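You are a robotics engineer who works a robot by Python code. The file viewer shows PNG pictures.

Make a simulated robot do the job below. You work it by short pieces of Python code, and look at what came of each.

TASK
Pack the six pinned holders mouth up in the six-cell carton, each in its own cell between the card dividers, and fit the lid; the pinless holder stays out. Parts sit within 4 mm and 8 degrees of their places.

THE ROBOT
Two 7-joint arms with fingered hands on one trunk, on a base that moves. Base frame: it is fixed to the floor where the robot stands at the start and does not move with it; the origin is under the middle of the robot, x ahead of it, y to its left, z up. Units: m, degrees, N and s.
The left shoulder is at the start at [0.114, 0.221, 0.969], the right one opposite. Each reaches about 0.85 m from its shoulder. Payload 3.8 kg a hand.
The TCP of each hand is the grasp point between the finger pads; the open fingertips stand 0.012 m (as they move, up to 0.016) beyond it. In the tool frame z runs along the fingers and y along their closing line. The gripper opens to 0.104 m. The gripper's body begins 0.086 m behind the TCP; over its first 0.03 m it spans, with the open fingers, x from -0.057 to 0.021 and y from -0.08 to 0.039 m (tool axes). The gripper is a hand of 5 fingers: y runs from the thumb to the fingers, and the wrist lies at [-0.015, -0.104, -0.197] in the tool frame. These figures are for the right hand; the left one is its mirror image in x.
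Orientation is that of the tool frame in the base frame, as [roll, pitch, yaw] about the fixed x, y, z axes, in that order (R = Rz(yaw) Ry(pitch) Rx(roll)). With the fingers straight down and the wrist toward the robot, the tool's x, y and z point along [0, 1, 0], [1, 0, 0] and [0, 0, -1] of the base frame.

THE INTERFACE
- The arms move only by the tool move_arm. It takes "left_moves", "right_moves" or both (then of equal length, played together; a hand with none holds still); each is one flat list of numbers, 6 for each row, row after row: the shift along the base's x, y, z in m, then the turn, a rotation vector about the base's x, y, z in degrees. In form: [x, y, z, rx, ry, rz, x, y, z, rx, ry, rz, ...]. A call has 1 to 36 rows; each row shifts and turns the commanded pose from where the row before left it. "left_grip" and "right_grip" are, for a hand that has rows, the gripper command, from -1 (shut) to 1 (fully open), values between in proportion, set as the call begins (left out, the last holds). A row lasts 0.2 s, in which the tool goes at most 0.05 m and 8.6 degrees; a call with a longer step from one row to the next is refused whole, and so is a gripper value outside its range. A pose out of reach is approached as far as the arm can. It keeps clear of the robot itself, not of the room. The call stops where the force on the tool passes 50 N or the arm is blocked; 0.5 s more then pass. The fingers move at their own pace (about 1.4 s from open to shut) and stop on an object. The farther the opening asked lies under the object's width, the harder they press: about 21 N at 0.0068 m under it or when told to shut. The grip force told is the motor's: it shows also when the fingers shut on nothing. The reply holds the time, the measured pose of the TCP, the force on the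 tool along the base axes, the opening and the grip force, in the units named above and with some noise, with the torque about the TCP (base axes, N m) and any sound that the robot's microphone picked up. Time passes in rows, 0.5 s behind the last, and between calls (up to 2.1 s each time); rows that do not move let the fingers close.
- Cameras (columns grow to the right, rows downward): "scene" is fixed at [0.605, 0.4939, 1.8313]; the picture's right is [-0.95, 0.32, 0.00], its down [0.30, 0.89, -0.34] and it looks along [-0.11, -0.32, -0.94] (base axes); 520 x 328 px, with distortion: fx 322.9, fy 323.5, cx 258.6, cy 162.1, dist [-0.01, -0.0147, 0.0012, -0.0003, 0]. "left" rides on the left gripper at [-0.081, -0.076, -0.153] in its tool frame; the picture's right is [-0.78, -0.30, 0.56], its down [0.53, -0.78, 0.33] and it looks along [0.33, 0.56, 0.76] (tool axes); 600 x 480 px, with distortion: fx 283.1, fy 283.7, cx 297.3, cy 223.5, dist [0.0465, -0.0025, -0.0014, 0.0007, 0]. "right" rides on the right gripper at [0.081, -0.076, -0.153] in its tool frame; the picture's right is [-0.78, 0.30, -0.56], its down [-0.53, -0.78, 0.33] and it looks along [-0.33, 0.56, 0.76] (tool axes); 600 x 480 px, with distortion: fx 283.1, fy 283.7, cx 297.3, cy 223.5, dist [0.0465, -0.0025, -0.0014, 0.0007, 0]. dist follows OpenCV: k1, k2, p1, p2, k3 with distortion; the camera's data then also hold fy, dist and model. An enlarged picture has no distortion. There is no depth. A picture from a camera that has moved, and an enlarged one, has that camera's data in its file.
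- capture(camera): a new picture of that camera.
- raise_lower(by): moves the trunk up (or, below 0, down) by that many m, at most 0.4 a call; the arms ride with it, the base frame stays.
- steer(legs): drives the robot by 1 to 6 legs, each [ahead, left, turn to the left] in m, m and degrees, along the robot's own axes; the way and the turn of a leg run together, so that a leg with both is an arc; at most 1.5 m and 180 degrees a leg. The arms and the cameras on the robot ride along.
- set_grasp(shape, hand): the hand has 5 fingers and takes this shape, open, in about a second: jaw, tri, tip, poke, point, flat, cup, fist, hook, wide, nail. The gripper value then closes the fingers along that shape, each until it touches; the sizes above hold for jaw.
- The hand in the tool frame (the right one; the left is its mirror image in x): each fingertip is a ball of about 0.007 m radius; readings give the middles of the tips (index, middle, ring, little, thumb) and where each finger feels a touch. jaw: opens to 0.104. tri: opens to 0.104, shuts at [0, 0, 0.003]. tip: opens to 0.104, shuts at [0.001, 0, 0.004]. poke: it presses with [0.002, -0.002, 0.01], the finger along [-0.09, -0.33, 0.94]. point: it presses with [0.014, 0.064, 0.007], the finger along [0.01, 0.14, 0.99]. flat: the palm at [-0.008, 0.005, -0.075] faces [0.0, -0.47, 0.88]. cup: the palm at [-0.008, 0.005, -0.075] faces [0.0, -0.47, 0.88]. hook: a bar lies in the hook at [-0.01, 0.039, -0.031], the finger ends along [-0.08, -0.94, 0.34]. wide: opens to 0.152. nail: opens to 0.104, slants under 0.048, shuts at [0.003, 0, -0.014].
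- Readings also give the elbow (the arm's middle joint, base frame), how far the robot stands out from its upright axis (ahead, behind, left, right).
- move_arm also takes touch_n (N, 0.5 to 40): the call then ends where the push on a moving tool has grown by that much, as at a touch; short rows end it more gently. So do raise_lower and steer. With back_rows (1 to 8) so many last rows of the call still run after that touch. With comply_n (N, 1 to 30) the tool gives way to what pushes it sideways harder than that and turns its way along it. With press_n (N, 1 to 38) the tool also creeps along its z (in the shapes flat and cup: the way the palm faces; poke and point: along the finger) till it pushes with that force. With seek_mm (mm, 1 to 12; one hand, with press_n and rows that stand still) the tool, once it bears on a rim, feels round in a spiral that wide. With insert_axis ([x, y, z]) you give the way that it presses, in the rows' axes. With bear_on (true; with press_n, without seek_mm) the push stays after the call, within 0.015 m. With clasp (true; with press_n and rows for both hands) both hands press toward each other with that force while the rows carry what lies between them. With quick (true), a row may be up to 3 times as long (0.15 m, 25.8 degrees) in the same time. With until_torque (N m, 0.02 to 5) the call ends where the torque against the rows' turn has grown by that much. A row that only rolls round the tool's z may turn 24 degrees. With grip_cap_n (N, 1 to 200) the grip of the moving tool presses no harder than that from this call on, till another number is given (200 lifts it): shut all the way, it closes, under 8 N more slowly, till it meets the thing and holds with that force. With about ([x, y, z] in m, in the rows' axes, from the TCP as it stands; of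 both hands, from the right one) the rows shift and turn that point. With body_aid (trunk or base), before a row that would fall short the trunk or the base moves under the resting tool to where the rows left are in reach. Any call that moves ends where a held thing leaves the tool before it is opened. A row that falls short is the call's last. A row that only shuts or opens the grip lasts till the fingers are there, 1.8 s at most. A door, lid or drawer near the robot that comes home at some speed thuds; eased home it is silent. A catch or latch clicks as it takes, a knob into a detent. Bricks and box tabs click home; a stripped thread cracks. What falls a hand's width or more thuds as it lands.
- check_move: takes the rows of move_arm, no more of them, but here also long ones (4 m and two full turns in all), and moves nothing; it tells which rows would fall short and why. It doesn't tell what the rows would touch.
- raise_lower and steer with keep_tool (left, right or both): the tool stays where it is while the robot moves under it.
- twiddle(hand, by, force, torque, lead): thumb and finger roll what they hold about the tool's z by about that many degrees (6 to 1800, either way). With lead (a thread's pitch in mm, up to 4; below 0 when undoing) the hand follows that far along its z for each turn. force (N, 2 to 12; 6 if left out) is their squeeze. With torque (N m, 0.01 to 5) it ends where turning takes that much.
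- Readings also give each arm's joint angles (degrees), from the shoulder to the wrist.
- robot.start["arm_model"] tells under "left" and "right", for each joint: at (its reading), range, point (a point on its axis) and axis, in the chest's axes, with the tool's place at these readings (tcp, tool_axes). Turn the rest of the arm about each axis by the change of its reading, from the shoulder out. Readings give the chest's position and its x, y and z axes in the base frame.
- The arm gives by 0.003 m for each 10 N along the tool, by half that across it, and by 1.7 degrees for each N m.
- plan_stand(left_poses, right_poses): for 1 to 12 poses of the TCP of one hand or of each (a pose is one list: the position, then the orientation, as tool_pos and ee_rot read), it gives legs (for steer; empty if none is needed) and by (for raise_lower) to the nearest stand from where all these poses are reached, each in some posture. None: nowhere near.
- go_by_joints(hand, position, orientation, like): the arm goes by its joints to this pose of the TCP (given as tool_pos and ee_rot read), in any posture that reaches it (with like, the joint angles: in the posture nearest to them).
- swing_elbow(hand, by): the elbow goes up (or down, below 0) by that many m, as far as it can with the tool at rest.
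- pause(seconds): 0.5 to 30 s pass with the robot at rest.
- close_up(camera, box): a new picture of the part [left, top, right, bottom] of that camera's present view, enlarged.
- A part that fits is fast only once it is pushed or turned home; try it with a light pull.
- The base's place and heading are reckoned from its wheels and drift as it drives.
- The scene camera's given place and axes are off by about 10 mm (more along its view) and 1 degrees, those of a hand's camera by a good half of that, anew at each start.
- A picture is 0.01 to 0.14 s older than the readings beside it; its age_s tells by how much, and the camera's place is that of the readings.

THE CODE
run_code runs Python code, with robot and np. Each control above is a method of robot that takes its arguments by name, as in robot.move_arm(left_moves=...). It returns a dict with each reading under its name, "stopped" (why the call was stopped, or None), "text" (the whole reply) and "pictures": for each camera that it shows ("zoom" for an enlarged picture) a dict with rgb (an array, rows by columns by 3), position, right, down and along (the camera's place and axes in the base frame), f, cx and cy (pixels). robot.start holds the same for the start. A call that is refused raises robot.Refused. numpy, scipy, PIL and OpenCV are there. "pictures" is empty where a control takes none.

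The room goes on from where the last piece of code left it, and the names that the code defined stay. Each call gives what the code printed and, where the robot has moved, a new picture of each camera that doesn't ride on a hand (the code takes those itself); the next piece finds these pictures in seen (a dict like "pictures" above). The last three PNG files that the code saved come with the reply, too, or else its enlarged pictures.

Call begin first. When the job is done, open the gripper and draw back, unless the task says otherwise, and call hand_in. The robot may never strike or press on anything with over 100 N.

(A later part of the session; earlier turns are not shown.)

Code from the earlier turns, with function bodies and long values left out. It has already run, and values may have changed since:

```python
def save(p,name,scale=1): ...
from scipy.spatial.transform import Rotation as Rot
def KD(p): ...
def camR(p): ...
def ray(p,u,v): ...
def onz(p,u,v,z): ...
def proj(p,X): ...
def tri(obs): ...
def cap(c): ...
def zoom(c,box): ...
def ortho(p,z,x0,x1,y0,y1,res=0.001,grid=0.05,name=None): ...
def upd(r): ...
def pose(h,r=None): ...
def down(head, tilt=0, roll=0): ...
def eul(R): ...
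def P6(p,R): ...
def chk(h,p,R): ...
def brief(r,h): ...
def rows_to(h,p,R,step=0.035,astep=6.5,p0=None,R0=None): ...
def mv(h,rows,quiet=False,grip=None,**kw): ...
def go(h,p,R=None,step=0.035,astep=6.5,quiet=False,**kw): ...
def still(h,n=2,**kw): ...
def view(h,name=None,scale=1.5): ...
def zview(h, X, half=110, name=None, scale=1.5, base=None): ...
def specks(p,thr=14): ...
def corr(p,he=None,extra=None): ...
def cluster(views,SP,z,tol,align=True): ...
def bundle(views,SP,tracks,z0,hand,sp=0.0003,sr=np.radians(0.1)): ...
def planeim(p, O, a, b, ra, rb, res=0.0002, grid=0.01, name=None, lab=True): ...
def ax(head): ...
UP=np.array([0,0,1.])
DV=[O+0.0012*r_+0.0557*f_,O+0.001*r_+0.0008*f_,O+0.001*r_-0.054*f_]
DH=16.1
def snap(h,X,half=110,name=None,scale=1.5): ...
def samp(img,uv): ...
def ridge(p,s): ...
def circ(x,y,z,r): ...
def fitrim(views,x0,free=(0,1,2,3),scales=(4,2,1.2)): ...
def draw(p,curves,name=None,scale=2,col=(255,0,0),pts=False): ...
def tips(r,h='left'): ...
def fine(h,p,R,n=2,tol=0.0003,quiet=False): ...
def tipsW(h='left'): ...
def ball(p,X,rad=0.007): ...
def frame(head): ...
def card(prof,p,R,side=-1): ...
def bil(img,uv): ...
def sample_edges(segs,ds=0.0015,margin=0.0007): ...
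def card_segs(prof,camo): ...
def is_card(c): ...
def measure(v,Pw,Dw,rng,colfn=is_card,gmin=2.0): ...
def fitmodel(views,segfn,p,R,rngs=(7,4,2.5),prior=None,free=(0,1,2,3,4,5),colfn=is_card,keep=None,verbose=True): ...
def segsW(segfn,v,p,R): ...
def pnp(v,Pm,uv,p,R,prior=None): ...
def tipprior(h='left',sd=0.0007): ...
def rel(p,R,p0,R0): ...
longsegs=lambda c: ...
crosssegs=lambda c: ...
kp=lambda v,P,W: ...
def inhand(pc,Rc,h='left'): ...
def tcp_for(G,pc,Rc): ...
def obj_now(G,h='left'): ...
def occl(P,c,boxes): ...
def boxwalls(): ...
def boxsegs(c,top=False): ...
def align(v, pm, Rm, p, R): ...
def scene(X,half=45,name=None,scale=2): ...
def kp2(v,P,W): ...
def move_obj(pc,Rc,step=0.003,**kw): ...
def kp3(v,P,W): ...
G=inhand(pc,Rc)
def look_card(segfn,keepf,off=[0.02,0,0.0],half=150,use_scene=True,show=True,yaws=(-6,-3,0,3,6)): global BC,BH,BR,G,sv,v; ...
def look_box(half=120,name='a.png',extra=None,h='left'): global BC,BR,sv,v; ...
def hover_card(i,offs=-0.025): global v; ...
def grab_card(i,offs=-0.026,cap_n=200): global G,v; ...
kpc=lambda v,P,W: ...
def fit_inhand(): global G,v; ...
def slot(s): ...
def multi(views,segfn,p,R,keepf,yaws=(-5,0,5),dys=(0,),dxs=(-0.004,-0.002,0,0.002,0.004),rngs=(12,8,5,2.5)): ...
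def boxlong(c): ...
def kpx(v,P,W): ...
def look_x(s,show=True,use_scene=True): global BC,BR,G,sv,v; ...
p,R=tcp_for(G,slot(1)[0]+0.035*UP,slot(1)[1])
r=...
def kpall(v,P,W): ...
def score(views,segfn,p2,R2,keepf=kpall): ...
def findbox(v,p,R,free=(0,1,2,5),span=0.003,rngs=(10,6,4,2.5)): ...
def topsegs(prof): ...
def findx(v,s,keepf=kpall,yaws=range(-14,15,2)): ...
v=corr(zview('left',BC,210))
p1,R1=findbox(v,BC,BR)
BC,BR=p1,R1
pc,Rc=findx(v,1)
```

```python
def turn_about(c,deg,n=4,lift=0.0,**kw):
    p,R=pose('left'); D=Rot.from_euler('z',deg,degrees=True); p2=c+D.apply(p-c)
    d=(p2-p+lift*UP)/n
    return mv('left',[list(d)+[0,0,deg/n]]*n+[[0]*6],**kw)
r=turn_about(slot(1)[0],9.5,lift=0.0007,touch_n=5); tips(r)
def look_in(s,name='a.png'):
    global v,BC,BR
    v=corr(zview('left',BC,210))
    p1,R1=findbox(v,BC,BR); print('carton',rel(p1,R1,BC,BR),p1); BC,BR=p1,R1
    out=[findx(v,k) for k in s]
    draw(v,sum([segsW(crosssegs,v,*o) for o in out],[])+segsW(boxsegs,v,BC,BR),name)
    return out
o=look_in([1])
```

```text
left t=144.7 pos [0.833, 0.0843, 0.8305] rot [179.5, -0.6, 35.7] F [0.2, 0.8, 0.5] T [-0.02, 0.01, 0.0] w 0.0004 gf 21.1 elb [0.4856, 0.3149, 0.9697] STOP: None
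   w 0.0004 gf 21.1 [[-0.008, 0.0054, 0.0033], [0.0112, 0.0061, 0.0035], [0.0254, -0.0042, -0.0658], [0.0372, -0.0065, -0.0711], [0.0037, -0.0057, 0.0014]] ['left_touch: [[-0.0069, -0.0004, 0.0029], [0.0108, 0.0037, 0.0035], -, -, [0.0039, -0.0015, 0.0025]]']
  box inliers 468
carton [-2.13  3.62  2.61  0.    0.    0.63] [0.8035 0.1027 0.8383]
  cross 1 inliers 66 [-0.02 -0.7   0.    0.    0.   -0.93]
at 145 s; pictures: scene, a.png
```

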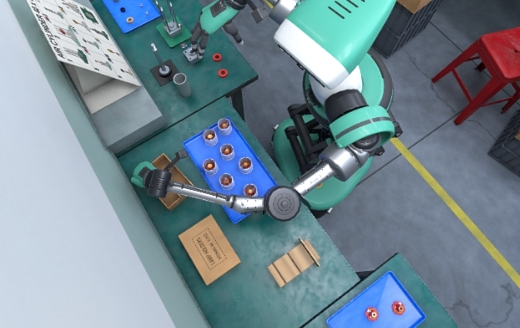

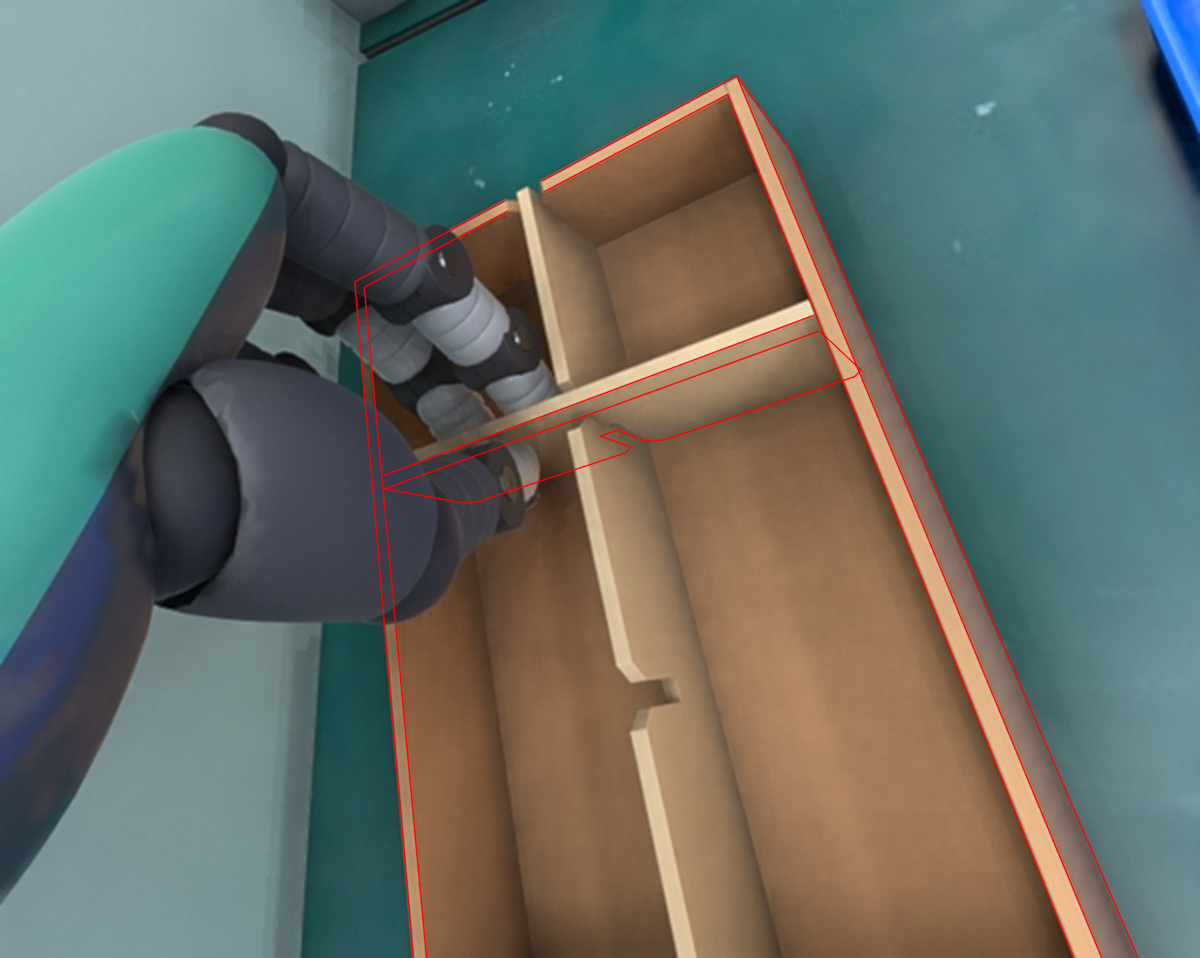

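```python
r=still('left',1,grip=-0.68); tips(r)
r=mv('left',[[0,0,0.005,0,0,0]]*4+[[0,0,0.02,0,0,0]]*3+[[0]*6],quiet=True)
go('left',[0.765,0.17,0.95],down(-25),quiet=True); still('left',2)
v=snap('left',BC,120); sv=scene(BC,45,'b.png')
p1,R1=findbox(v,BC,BR); print('carton',rel(p1,R1,BC,BR),p1); BC,BR=p1,R1
o=findx(v,1); draw(v,segsW(crosssegs,v,*o)+segsW(boxsegs,v,BC,BR),'a.png');
```

```text
left t=146.2 pos [0.8325, 0.0839, 0.8304] rot [179.5, -0.6, 36.2] F [0.1, 0.6, -0.2] T [0.01, 0.06, -0.04] w 0.0147 gf 0.2 elb [0.4875, 0.3154, 0.9677] STOP: None
   w 0.0147 gf 0.2 [[-0.0089, 0.0153, 0.0041], [0.009, 0.0152, 0.0045], [0.0252, -0.0069, -0.0574], [0.0371, -0.0085, -0.0638], [0.0005, -0.0158, 0.0027]] []
left t=150.3 pos [0.7647, 0.1701, 0.9505] rot [179.8, -0.1, 64.9] F [-0.3, 0.2, -0.8] T [0.02, 0.0, 0.03] w 0.0147 gf 0.0 elb [0.4333, 0.4078, 1.0143] STOP: None
  box inliers 737
carton [ 0.49 -1.53 -0.56  0.    0.   -0.03] [0.8024 0.1016 0.8377]
  cross 1 inliers 130 [ 0.02  0.28  0.    0.    0.   -0.28]
at 150 s; pictures: scene, b.png, a.png
```

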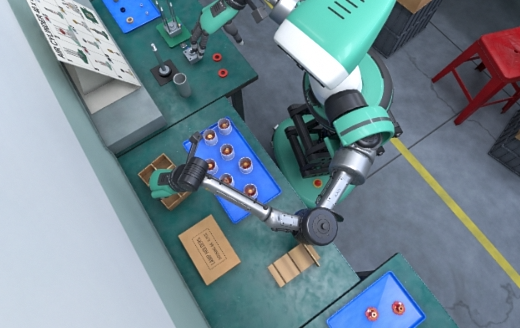

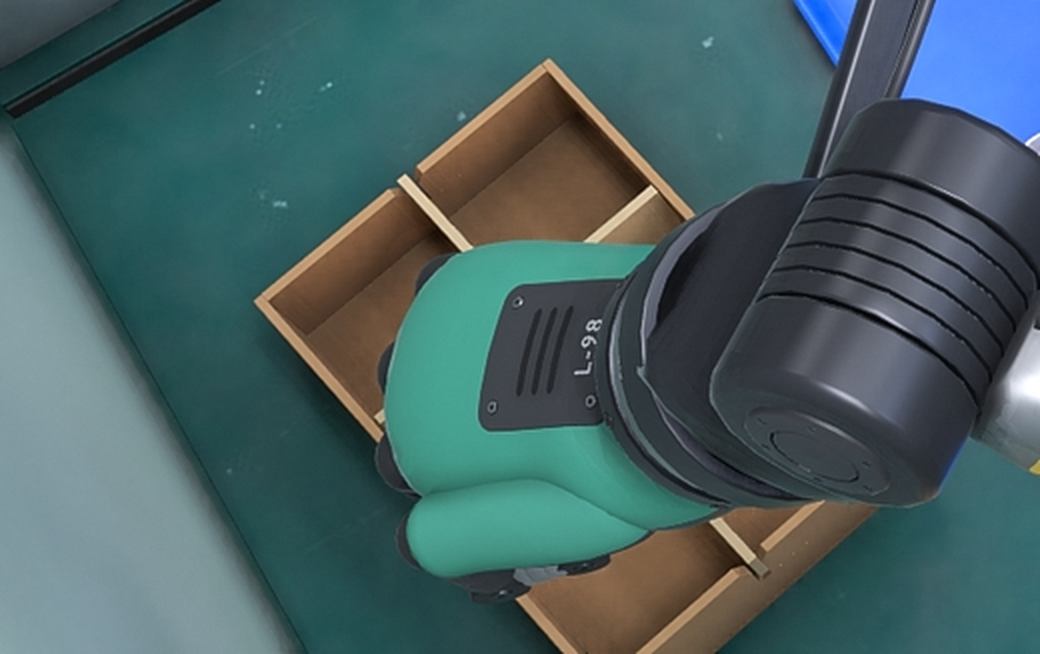

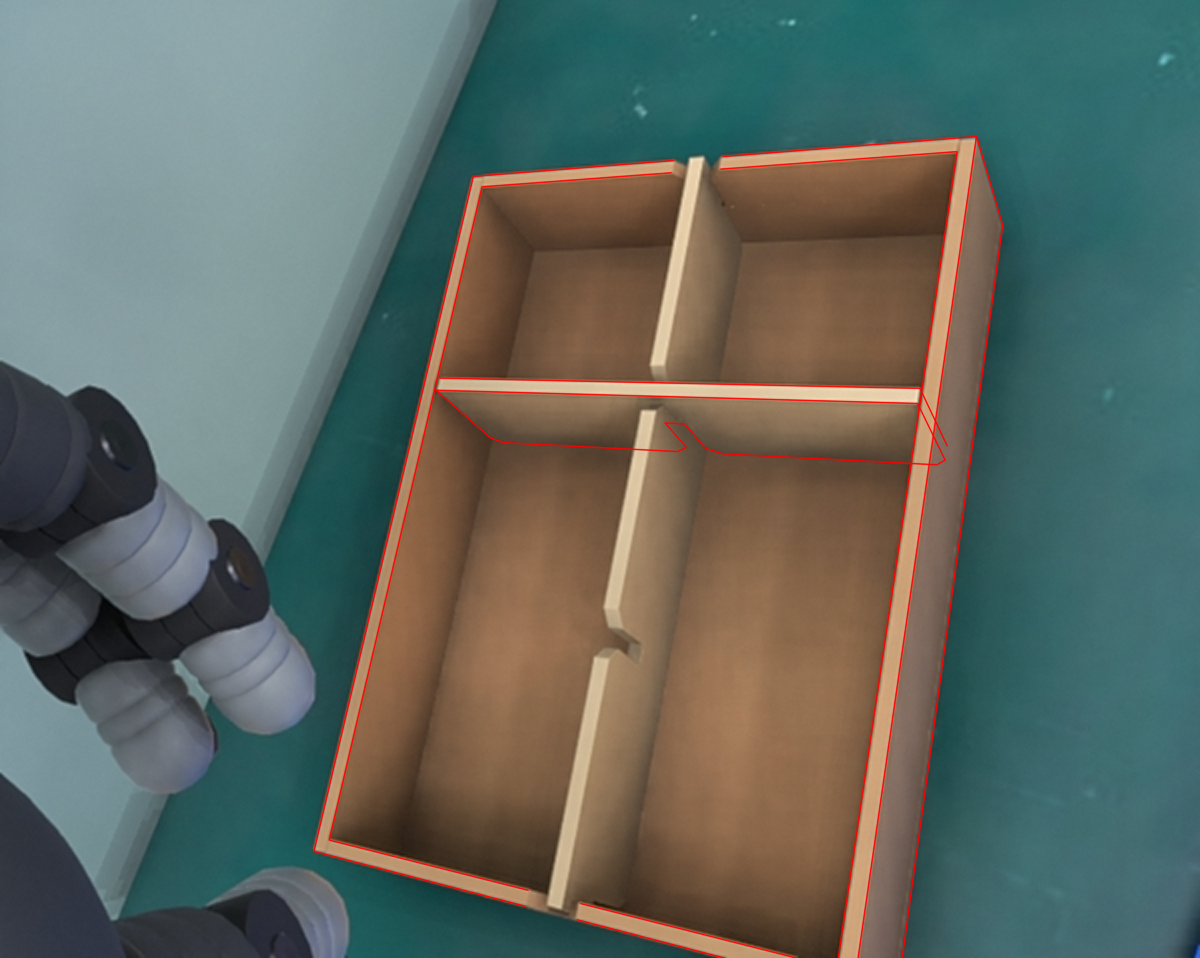

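```python
go('left',[0.68,0.30,0.95],down(-10),quiet=True)
r=upd(robot.raise_lower(by=0.17,keep_tool='left')); brief(r,'left'); print(r['chest position'])
still('left',1,grip=-0.55,quiet=True)
go('left',[0.56,0.46,0.94],down(DH),quiet=True)
pc,Rc=hover_card(2)
```

```text
left t=155.1 pos [0.6802, 0.2994, 0.949] rot [-179.9, 0.1, 79.8] F [-0.7, 0.8, 0.2] T [0.03, -0.04, -0.01] w 0.0147 gf 0.2 elb [0.2904, 0.4783, 1.1673] STOP: None
[0.1058, 0.0001, 1.1886]
every row is in reach
left t=160.9 pos [0.4328, 0.4809, 0.8766] rot [-180.0, 0.1, 106.1] F [0.6, 0.2, 1.4] T [0.01, -0.07, 0.01] w 0.0208 gf 0.0 elb [0.0309, 0.4886, 1.2146] STOP: None
  fit n [111] med px 0.17 sd [0.04 0.18 0.48 0.06]
[-0.4  -0.94  5.27  0.    0.   -0.14]
at 161 s; pictures: scene, a.png
```

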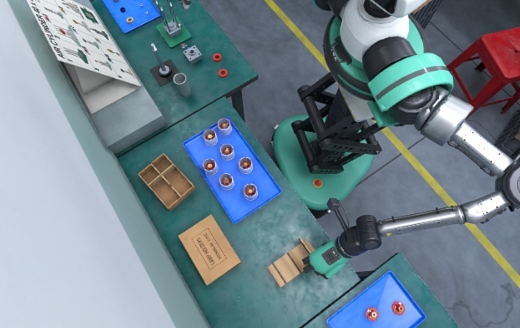

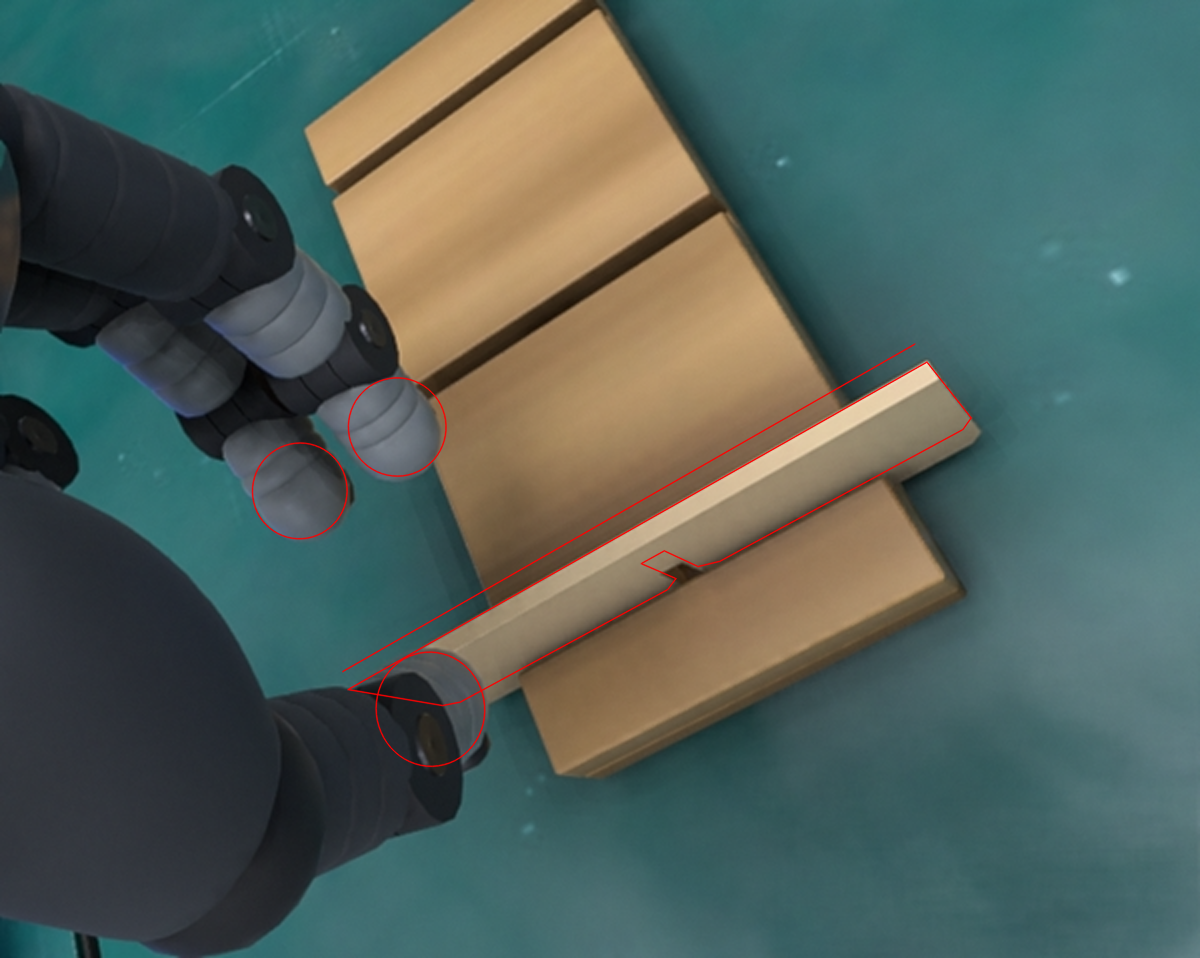

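```python
kq=lambda v,P,W:(P[:,0]>-0.02)&((P[:,2]>-0.02)|(P[:,0]>0.035))
out=[]
for dy in (-0.003,-0.0015,0):
    p1,R1=fitmodel([v],crosssegs,DV[2]+frame(DH).apply([0,dy,0]),frame(DH),keep=kq,free=(0,1,2,5),verbose=False); out.append((score([v],crosssegs,p1,R1,kq),p1,R1)); print(out[-1][0],rel(p1,R1,DV[2],frame(DH)))
b=max(out,key=lambda a:a[0]); d=rel(b[1],b[2],DV[2],frame(DH))
draw(v,segsW(crosssegs,v,b[1],b[2]),'b.png')
if np.abs(d[:3]).max()<3:
    DV[2]=DV[2]+frame(DH).apply([d[0]*1e-3,d[1]*1e-3,0])
    pc,Rc=grab_card(2,-0.027,10)
```

```text
126 [-0.38 -1.72 -0.75  0.    0.   -0.03]
126 [-0.38 -1.72 -0.74  0.    0.   -0.03]
104 [-0.4  -0.94  5.27  0.    0.   -0.14]
left t=163.4 pos [0.4307, 0.4827, 0.835] rot [-179.8, -0.2, 106.1] F [-0.5, -0.2, -0.1] T [-0.03, -0.03, -0.01] w 0.0208 gf 0.0 elb [0.0483, 0.4957, 1.2023] STOP: None
   w 0.0109 gf 0.1 [[-0.009, 0.0122, 0.0032], [0.0094, 0.012, 0.004], [0.0247, -0.0065, -0.0563], [0.0362, -0.0083, -0.0621], [0.0002, -0.0132, 0.0035]] []
   w 0.001 gf 9.7 [[-0.0081, 0.0068, 0.0043], [0.0089, 0.0063, 0.0037], [0.0248, -0.0072, -0.0618], [0.0365, -0.008, -0.0662], [-0.0006, -0.0075, 0.0018]] ['left_touch: [[-0.0085, 0.0006, 0.0043], [0.0092, 0.0004, 0.003], -, -, [0.0006, -0.0017, 0.003]]']
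left t=168.4 pos [0.4307, 0.4826, 0.89] rot [-179.8, -0.2, 106.1] F [0.2, 0.3, 0.8] T [0.01, 0.02, 0.0] w 0.0011 gf 9.8 elb [0.0215, 0.4846, 1.2196] STOP: None
   w 0.0011 gf 9.8 [[-0.0081, 0.0068, 0.0043], [0.0089, 0.0063, 0.0037], [0.0255, -0.0051, -0.0648], [0.0371, -0.006, -0.0707], [-0.0006, -0.0075, 0.0018]] ['left_touch: [[-0.0087, 0.0012, 0.0023], [0.0086, 0.0011, 0.0024], -, -, [-0.0003, -0.0018, 0.0031]]']
  inliers 193
in hand [26.3   0.99  6.93 -3.36 -0.07 -0.19] [-0.9771]
at 168 s; pictures: scene, b.png, a.png
```

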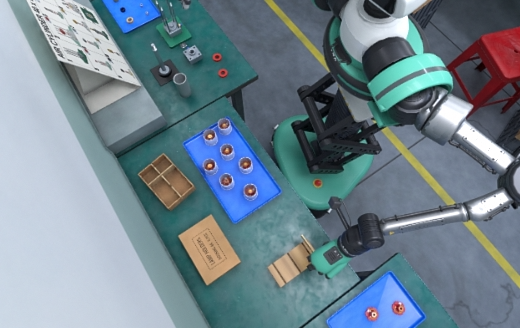

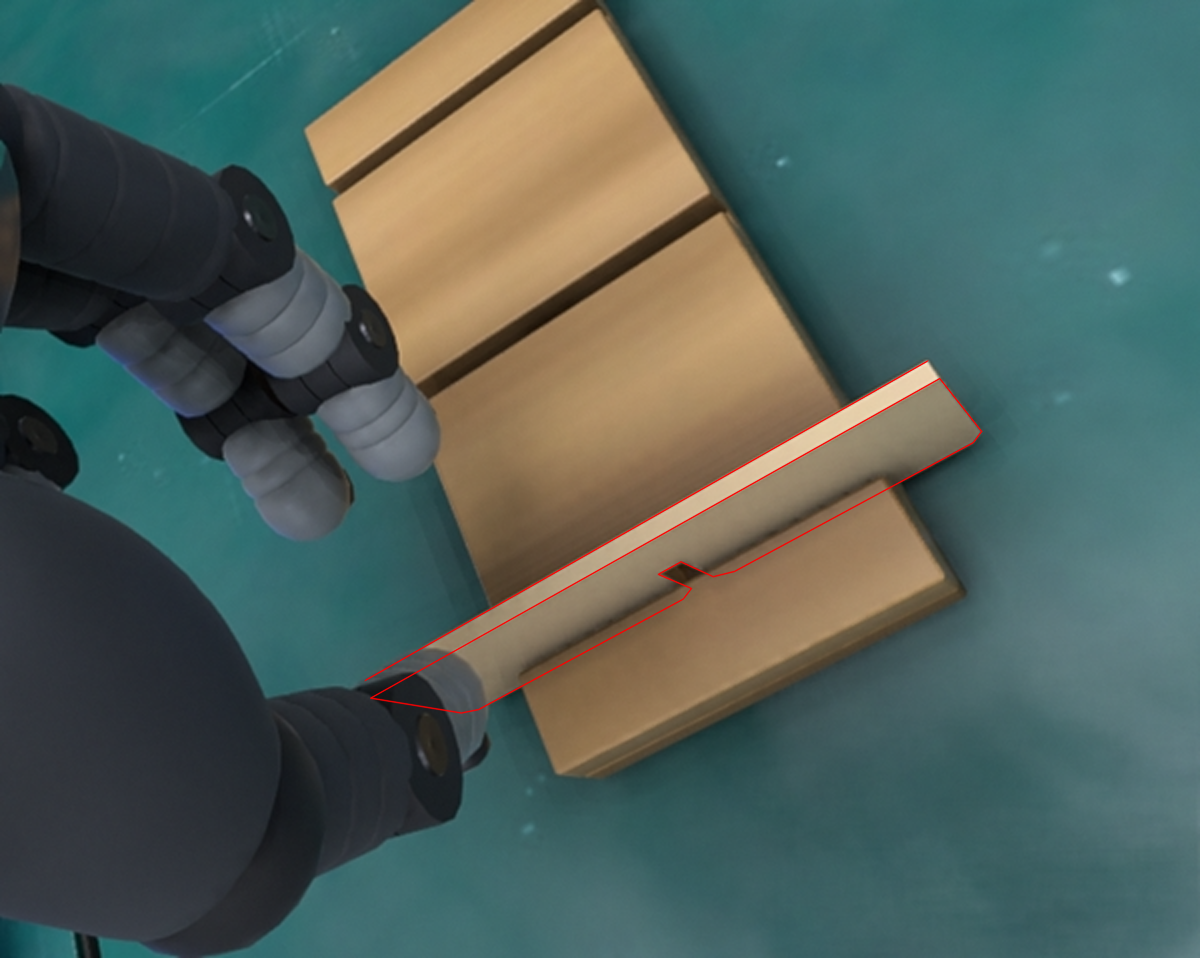

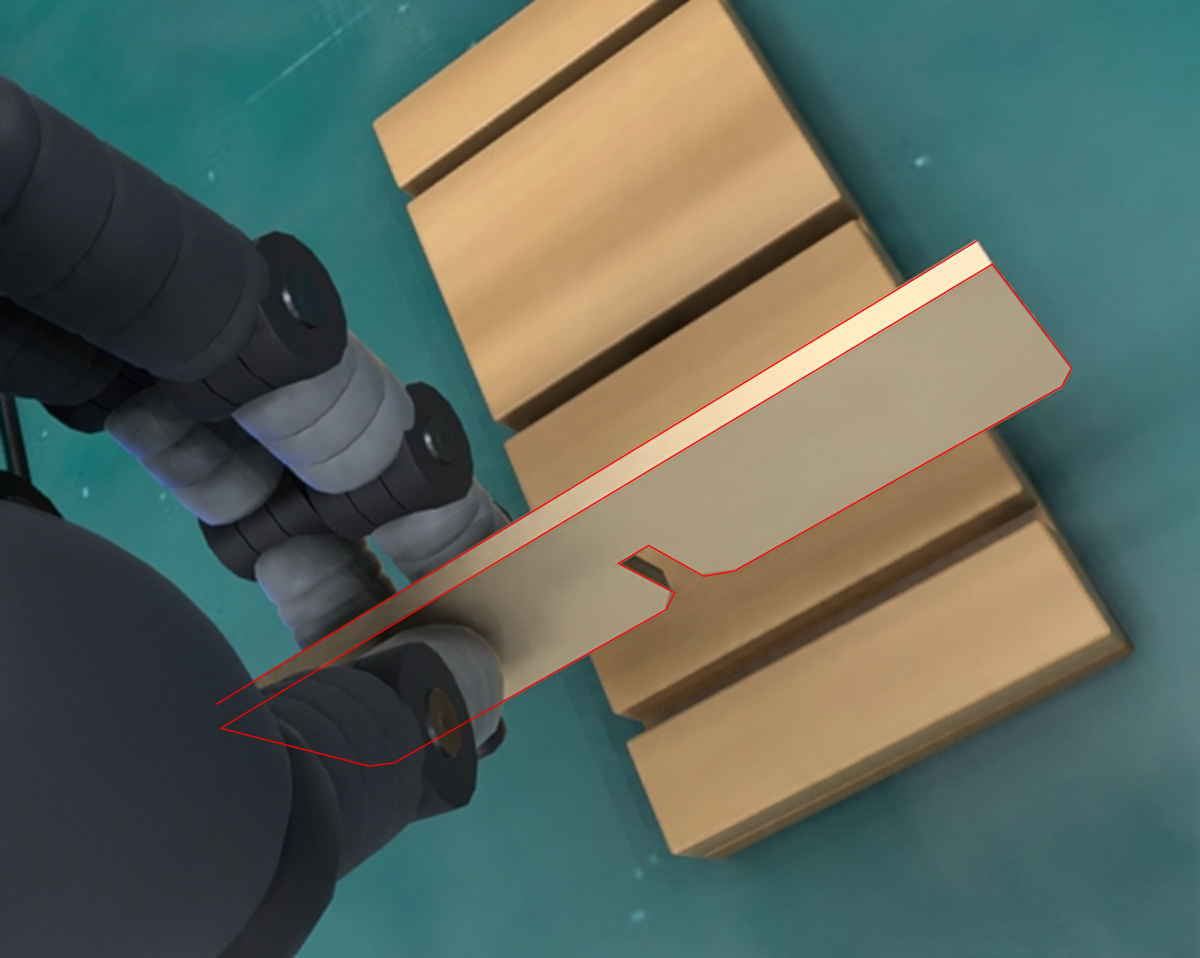

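```python
go('left',[0.50,0.49,0.93],None,step=0.02,quiet=True)
go('left',[0.70,0.25,0.94],down(-35),step=0.03,astep=5)
r=upd(robot.raise_lower(by=-0.16,keep_tool='left')); brief(r,'left'); tips(r)
if r['left_elbow'][2]<0.99: r=upd(robot.swing_elbow(hand='left',by=1.0-r['left_elbow'][2])); brief(r,'left')
p,R=tcp_for(G,slot(-1)[0]+0.09*UP,slot(-1)[1]); print(chk('left',p,R))
go('left',p,R,step=0.025,astep=5)
p,R=tcp_for(G,slot(-1)[0]+0.048*UP,slot(-1)[1])
r=go('left',p,R,step=0.01,astep=5,touch_n=3); tips(r)
pc,Rc=look_x(-1,use_scene=False)
```

```text
left t=172.9 pos [0.6981, 0.2505, 0.9403] rot [179.7, 0.0, 55.1] F [-0.1, 0.6, -0.5] T [-0.02, 0.01, -0.01] w 0.0005 gf 10.6 elb [0.3185, 0.4561, 1.1493] STOP: None
left t=175.9 pos [0.6976, 0.2505, 0.9426] rot [179.8, 0.0, 55.2] F [-0.9, -0.5, -0.9] T [-0.01, 0.01, 0.0] w 0.0005 gf 10.2 elb [0.3548, 0.4764, 1.0151] STOP: None
   w 0.0005 gf 10.2 [[-0.0081, 0.0068, 0.0043], [0.0089, 0.0063, 0.0037], [0.025, -0.0038, -0.0649], [0.0371, -0.006, -0.0707], [-0.0006, -0.0075, 0.0018]] ['left_touch: [[-0.0072, 0.0013, 0.003], [0.0097, 0.0011, 0.0031], -, -, [-0.0001, -0.0014, 0.0039]]']
every row is in reach
left t=178.2 pos [0.8152, 0.138, 0.9212] rot [176.7, -0.4, 26.2] F [-0.3, -0.1, 0.6] T [-0.01, 0.02, -0.03] w 0.0005 gf 10.2 elb [0.473, 0.3367, 1.0154] STOP: None
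left t=180.5 pos [0.8149, 0.1377, 0.8772] rot [176.8, 0.0, 26.1] F [0.3, -0.2, 0.2] T [0.01, 0.02, -0.06] w 0.0005 gf 10.0 elb [0.474, 0.3459, 0.9897] STOP: None
   w 0.0005 gf 10.0 [[-0.0081, 0.0068, 0.0043], [0.0089, 0.0063, 0.0037], [0.025, -0.0038, -0.0649], [0.0371, -0.006, -0.0707], [0.0, -0.0067, 0.0033]] ['left_touch: [[-0.008, 0.0007, 0.0036], [0.0087, 0.0009, 0.0031], -, -, [0.0002, -0.0023, 0.0026]]']
carton moved (hand cam) [ 1.39  1.17 -0.8   0.    0.    0.04] (scene, total) [-5.52  5.33  0.    0.    0.    0.41]
  inliers 193
card mono  [-0.87 -1.87 48.32 -0.23 -0.5  -0.67]
at 181 s; pictures: scene, a.png, b.png
```

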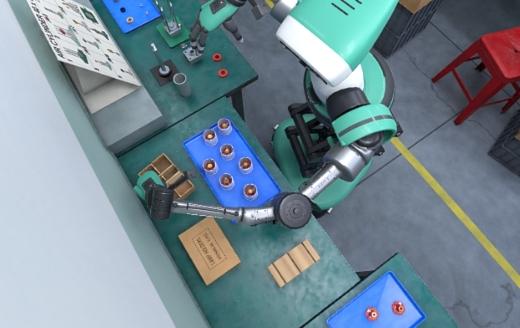

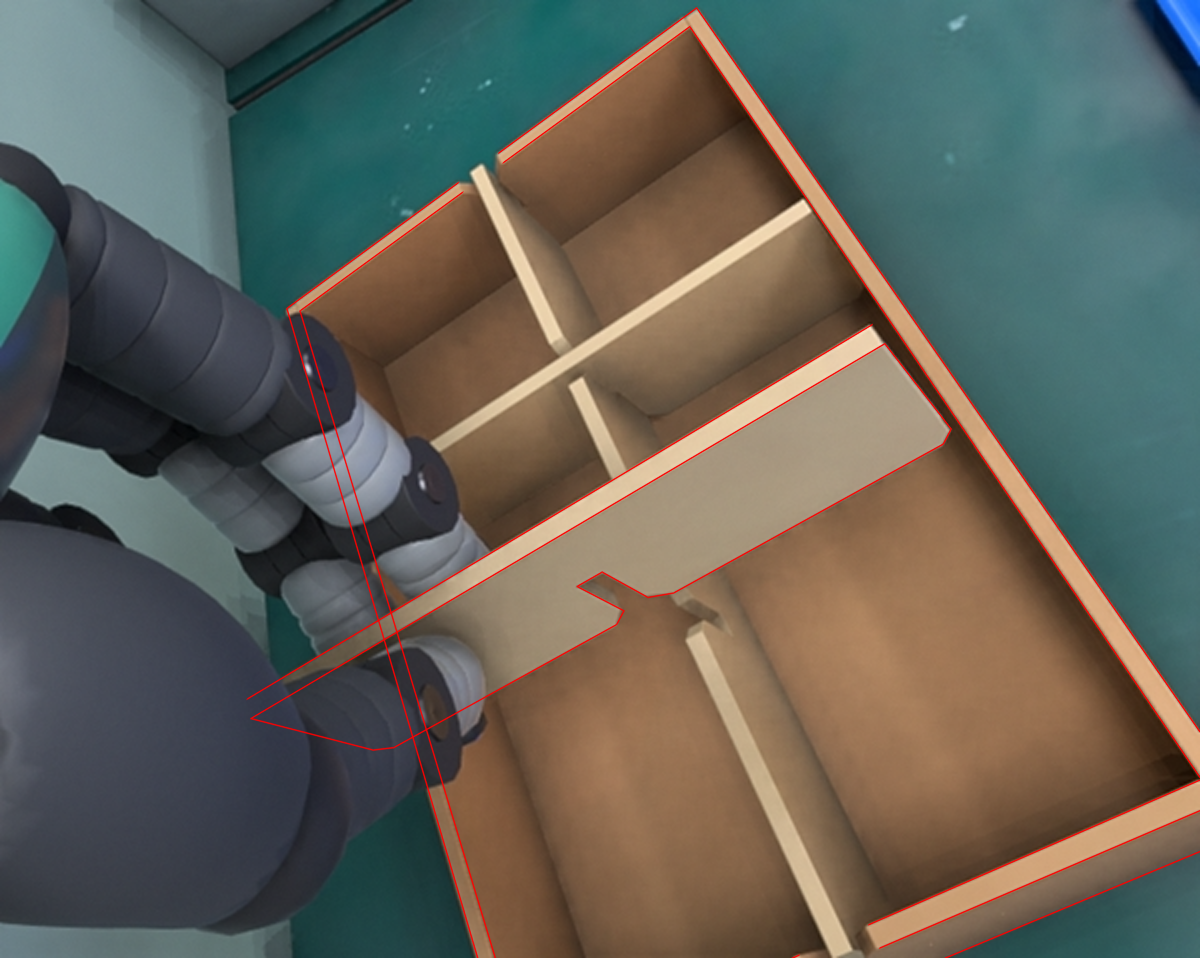

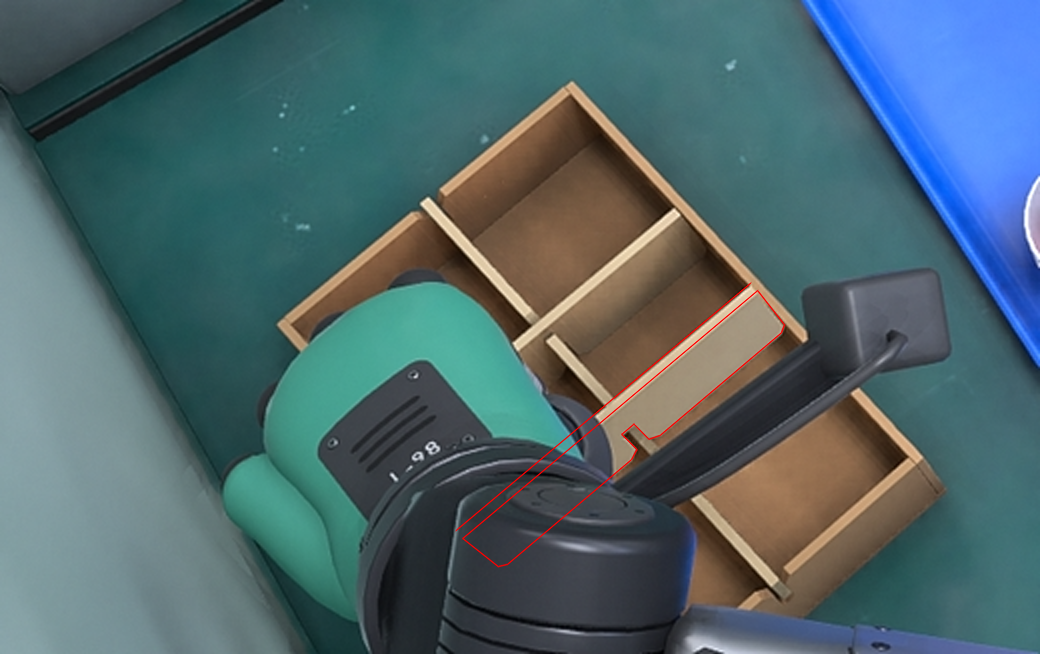

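```python
r=move_obj(slot(-1)[0]+0.037*UP,slot(-1)[1],step=0.005,touch_n=3)
pc,Rc=look_x(-1,show=False); e=rel(pc,Rc,*slot(-1))
if np.abs(e[:2]).max()>0.9:
    d=slot(-1)[1].apply([-e[0]*0.7e-3,-e[1]*0.7e-3,0]); r=mv('left',[list(d)+[0,0,0],[0]*6])
    pc,Rc=look_x(-1,show=False); e=rel(pc,Rc,*slot(-1))
if np.abs(e[:2]).max()<1.5:
    r=mv('left',[[0,0,-0.003,0,0,0]]*5+[[0]*6],touch_n=3); tips(r)
pc,Rc=look_x(-1,use_scene=False)
```

```text
left t=181.9 pos [0.8144, 0.1352, 0.8658] rot [176.4, -0.2, 26.8] F [0.1, 0.0, 0.1] T [-0.04, 0.0, -0.01] w 0.0005 gf 9.6 elb [0.4728, 0.352, 0.9854] STOP: None
carton moved (hand cam) [-0.37 -0.34  0.87  0.    0.   -0.15] (scene, total) [-5.52  5.33  0.    0.    0.    0.41]
  inliers 193
card mono  [ 0.    0.55 36.22  0.05 -0.13 -0.15]
  fit n [158, 119] med px 0.24 sd [0.06 0.11 0.2  0.07 0.2  0.11]
card joint [-0.1  -0.01 37.19  0.36 -0.97 -0.64]
left t=183.5 pos [0.8143, 0.1341, 0.8511] rot [176.4, -0.2, 26.8] F [-0.6, -0.4, 0.6] T [-0.04, 0.0, -0.01] w 0.0011 gf 10.5 elb [0.4702, 0.3519, 0.9809] STOP: None
   w 0.0011 gf 10.5 [[-0.0094, 0.0054, 0.0037], [0.0089, 0.0063, 0.0037], [0.025, -0.0038, -0.0649], [0.0371, -0.006, -0.0707], [0.0009, -0.0061, 0.0016]] ['left_touch: [[-0.0085, 0.0006, 0.0029], [0.0078, 0.0006, 0.0026], -, -, [0.0008, -0.0016, 0.0032]]']
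carton moved (hand cam) [-0.27 -0.64  0.58  0.    0.    0.52] (scene, total) [-5.84  4.54  0.    0.    0.    0.84]
  inliers 191
card mono  [-0.23  0.54 20.89 -0.71  0.47 -1.44]
at 183 s; pictures: scene, a.png, b.png
```

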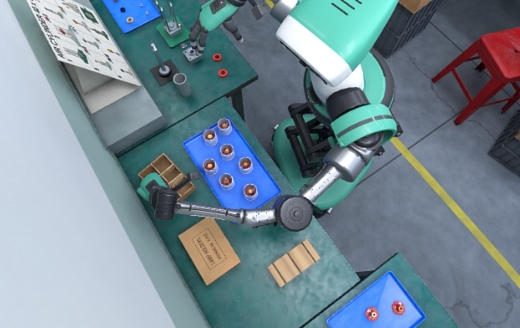

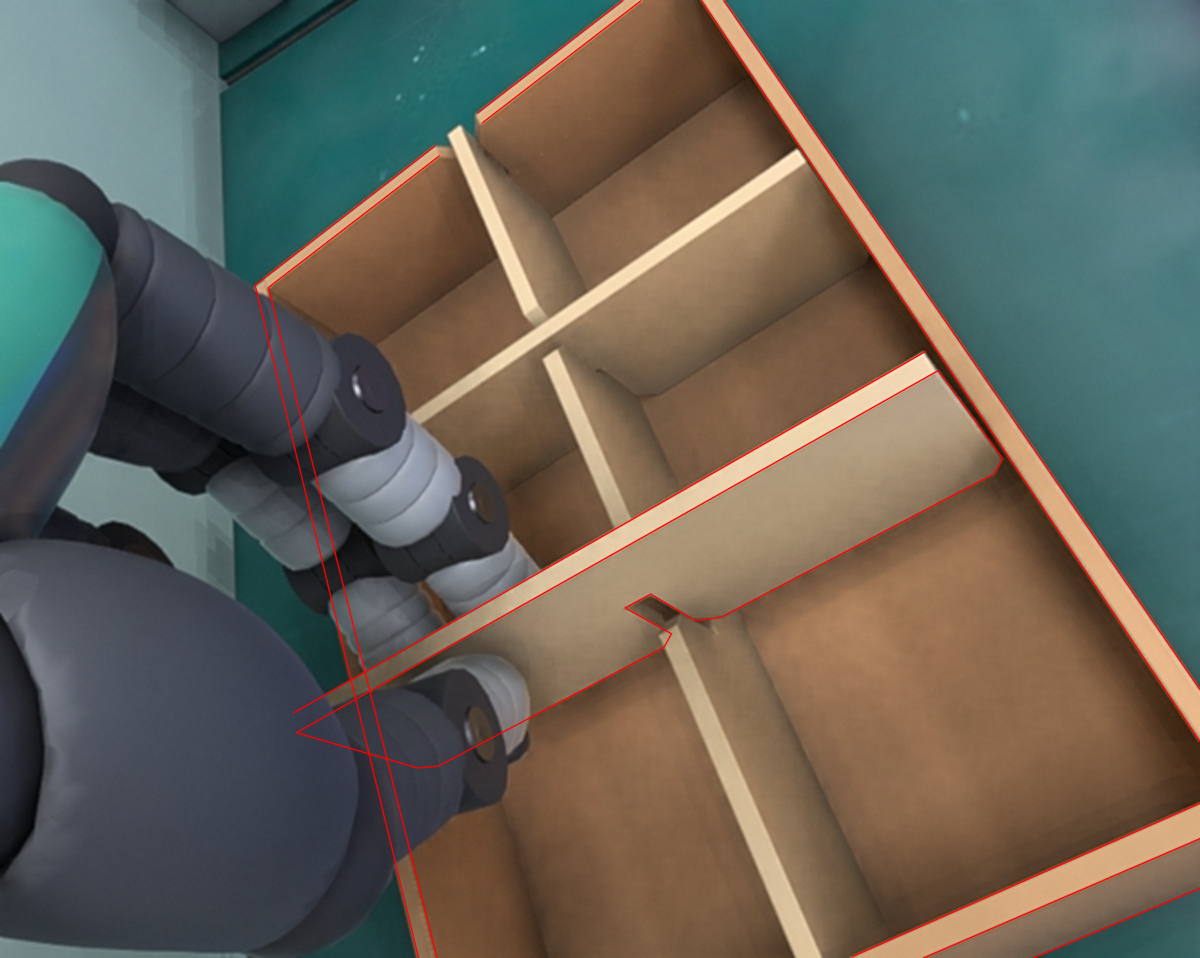

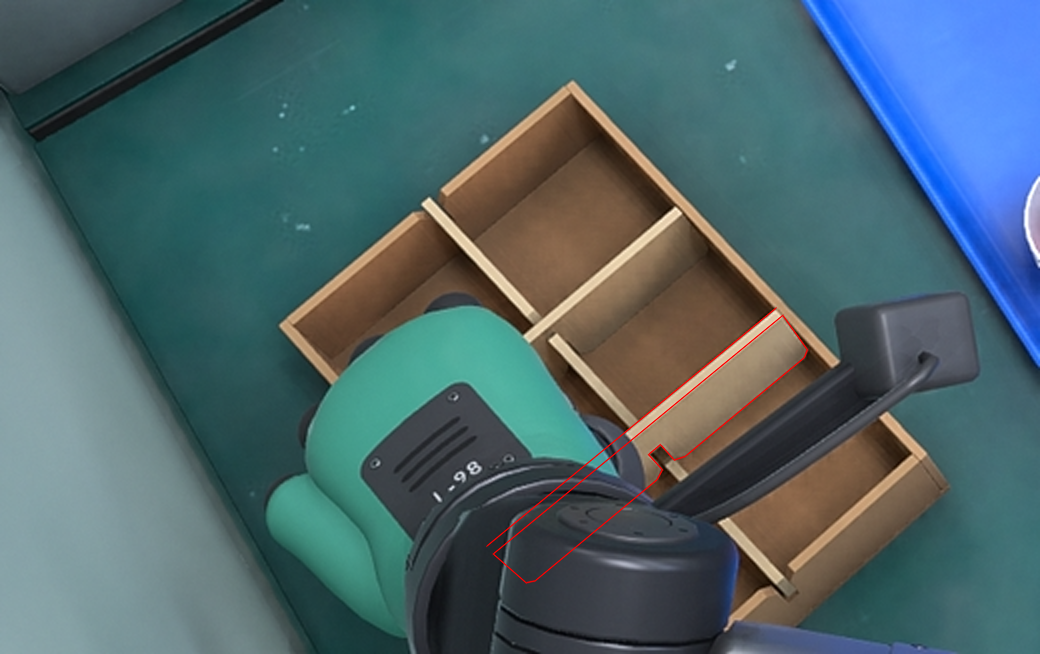

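```python
r=turn_about(slot(-1)[0],1.2,n=3,lift=-0.009,touch_n=3,quiet=True)
if not r['stopped']: r=mv('left',[[0,0,-0.002,0,0,0]]*4+[[0,0,-0.001,0,0,0]]*6+[[0]*6],touch_n=2.5); tips(r)
o=look_in([1,-1])
```

```text
left t=187.4 pos [0.8146, 0.136, 0.8295] rot [176.7, -0.5, 28.0] F [-0.8, -0.3, 1.4] T [-0.03, -0.04, 0.03] w 0.0005 gf 9.9 elb [0.4639, 0.3551, 0.9677] STOP: stopped in row 11 (left hand): the force on the tool changed by as much as was asked; the commanded pose now lies on the row's line, as far along as the tool got
   w 0.0005 gf 9.9 [[-0.0094, 0.0054, 0.0037], [0.0089, 0.0063, 0.0037], [0.025, -0.0038, -0.0649], [0.0371, -0.006, -0.0707], [0.0001, -0.0071, 0.0021]] ['left_touch: [[-0.0083, -0.0005, 0.0033], [0.0091, 0.001, 0.0032], -, -, [0.0004, -0.0016, 0.0034]]']
  box inliers 547
carton [-0.89  0.07  0.35  0.    0.   -0.23] [0.8025 0.1019 0.8387]
  cross 1 inliers 94 [ 0.01  0.13  0.    0.    0.   -0.25]
  cross -1 inliers 118 [0.02 0.72 0.   0.   0.   0.34]
at 187 s; pictures: scene, a.png
```

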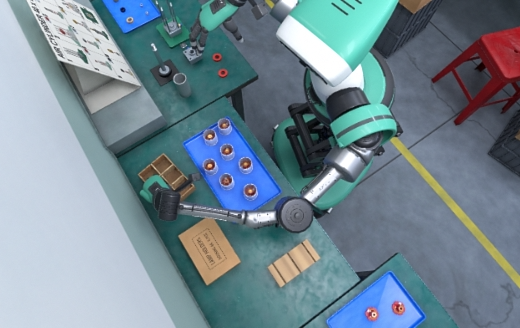

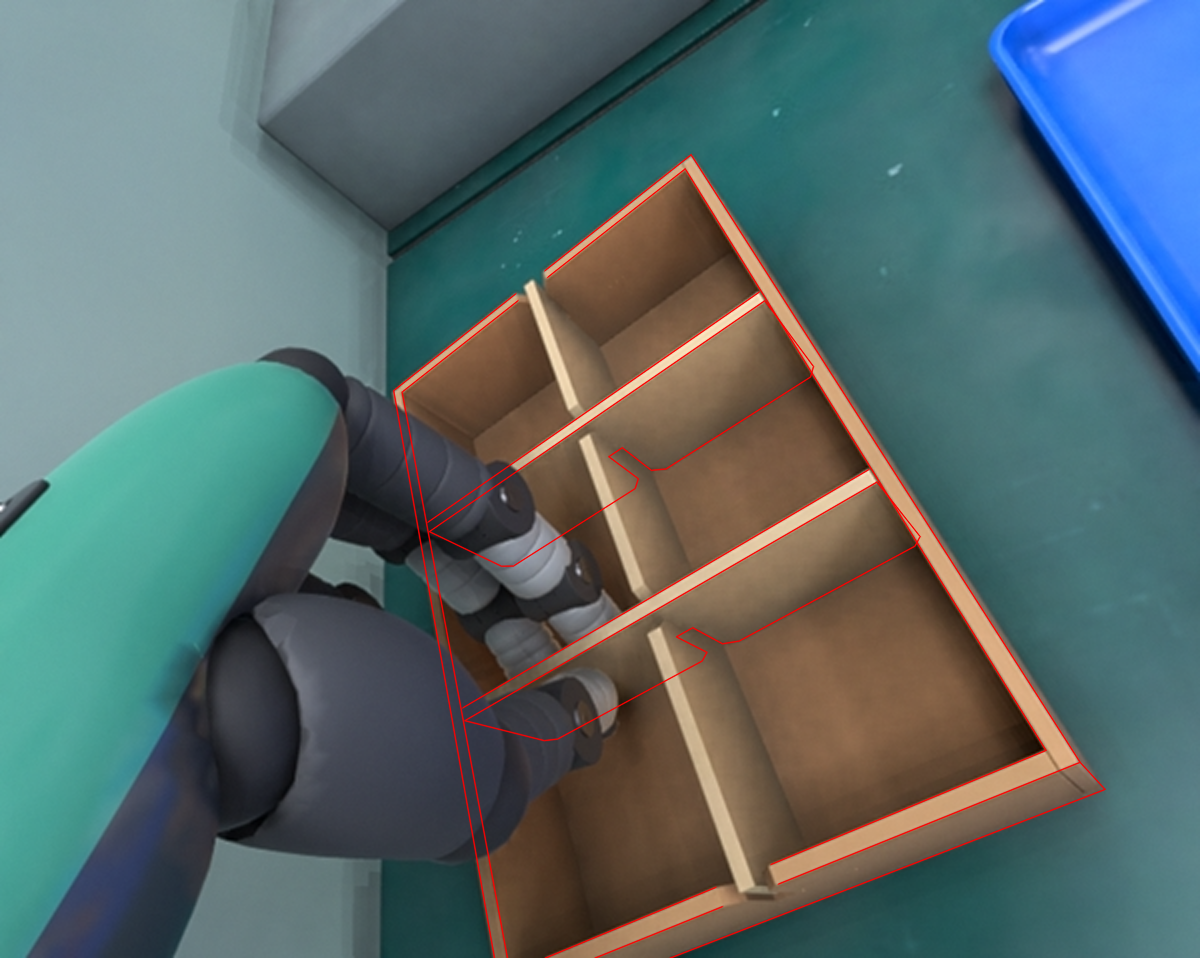

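```python
r=still('left',1,grip=-0.68); tips(r)
r=mv('left',[[0,0,0.005,0,0,0]]*4+[[0,0,0.02,0,0,0]]*3+[[0]*6],quiet=True)
go('left',[0.765,0.17,0.95],down(-25),quiet=True); still('left',2)
v=snap('left',BC,120)
p1,R1=findbox(v,BC,BR); print('carton',rel(p1,R1,BC,BR),p1,eul(R1)); BC,BR=p1,R1
o=[findx(v,1),findx(v,-1)]; draw(v,segsW(crosssegs,v,*o[0])+segsW(crosssegs,v,*o[1])+segsW(boxsegs,v,BC,BR),'a.png');
vf=corr(view('left')); f_,r_=ax(16.1)
planeim(vf,np.r_[BC[:2],0.802],r_,f_,(-0.2,0.25),(-0.2,0.2),0.0005,0.02,'b.png');
```

```text
left t=188.9 pos [0.8138, 0.1354, 0.8281] rot [176.7, -0.5, 28.0] F [-0.1, -0.1, -1.1] T [-0.01, 0.0, -0.02] w 0.0169 gf 0.2 elb [0.4639, 0.3551, 0.9677] STOP: None
   w 0.0169 gf 0.2 [[-0.009, 0.0153, 0.0037], [0.009, 0.0154, 0.0045], [0.0249, -0.0064, -0.0562], [0.0365, -0.0083, -0.0633], [0.0002, -0.0159, 0.0036]] []
left t=192.9 pos [0.7651, 0.1718, 0.9495] rot [179.7, -0.1, 65.0] F [0.7, 0.3, -0.4] T [0.04, 0.01, -0.03] w 0.0173 gf 0.1 elb [0.4307, 0.4102, 1.0237] STOP: None
  box inliers 738
carton [ 0.16 -0.24 -0.61  0.    0.    0.02] [0.8024 0.1016 0.8381] [np.float64(0.0), np.float64(0.0), np.float64(-63.70540534126412)]
  cross 1 inliers 130 [ 0.01  0.26  0.    0.    0.   -0.23]
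  cross -1 inliers 130 [0.02 0.76 0.   0.   0.   0.31]
at 193 s; pictures: scene, a.png, b.png
```

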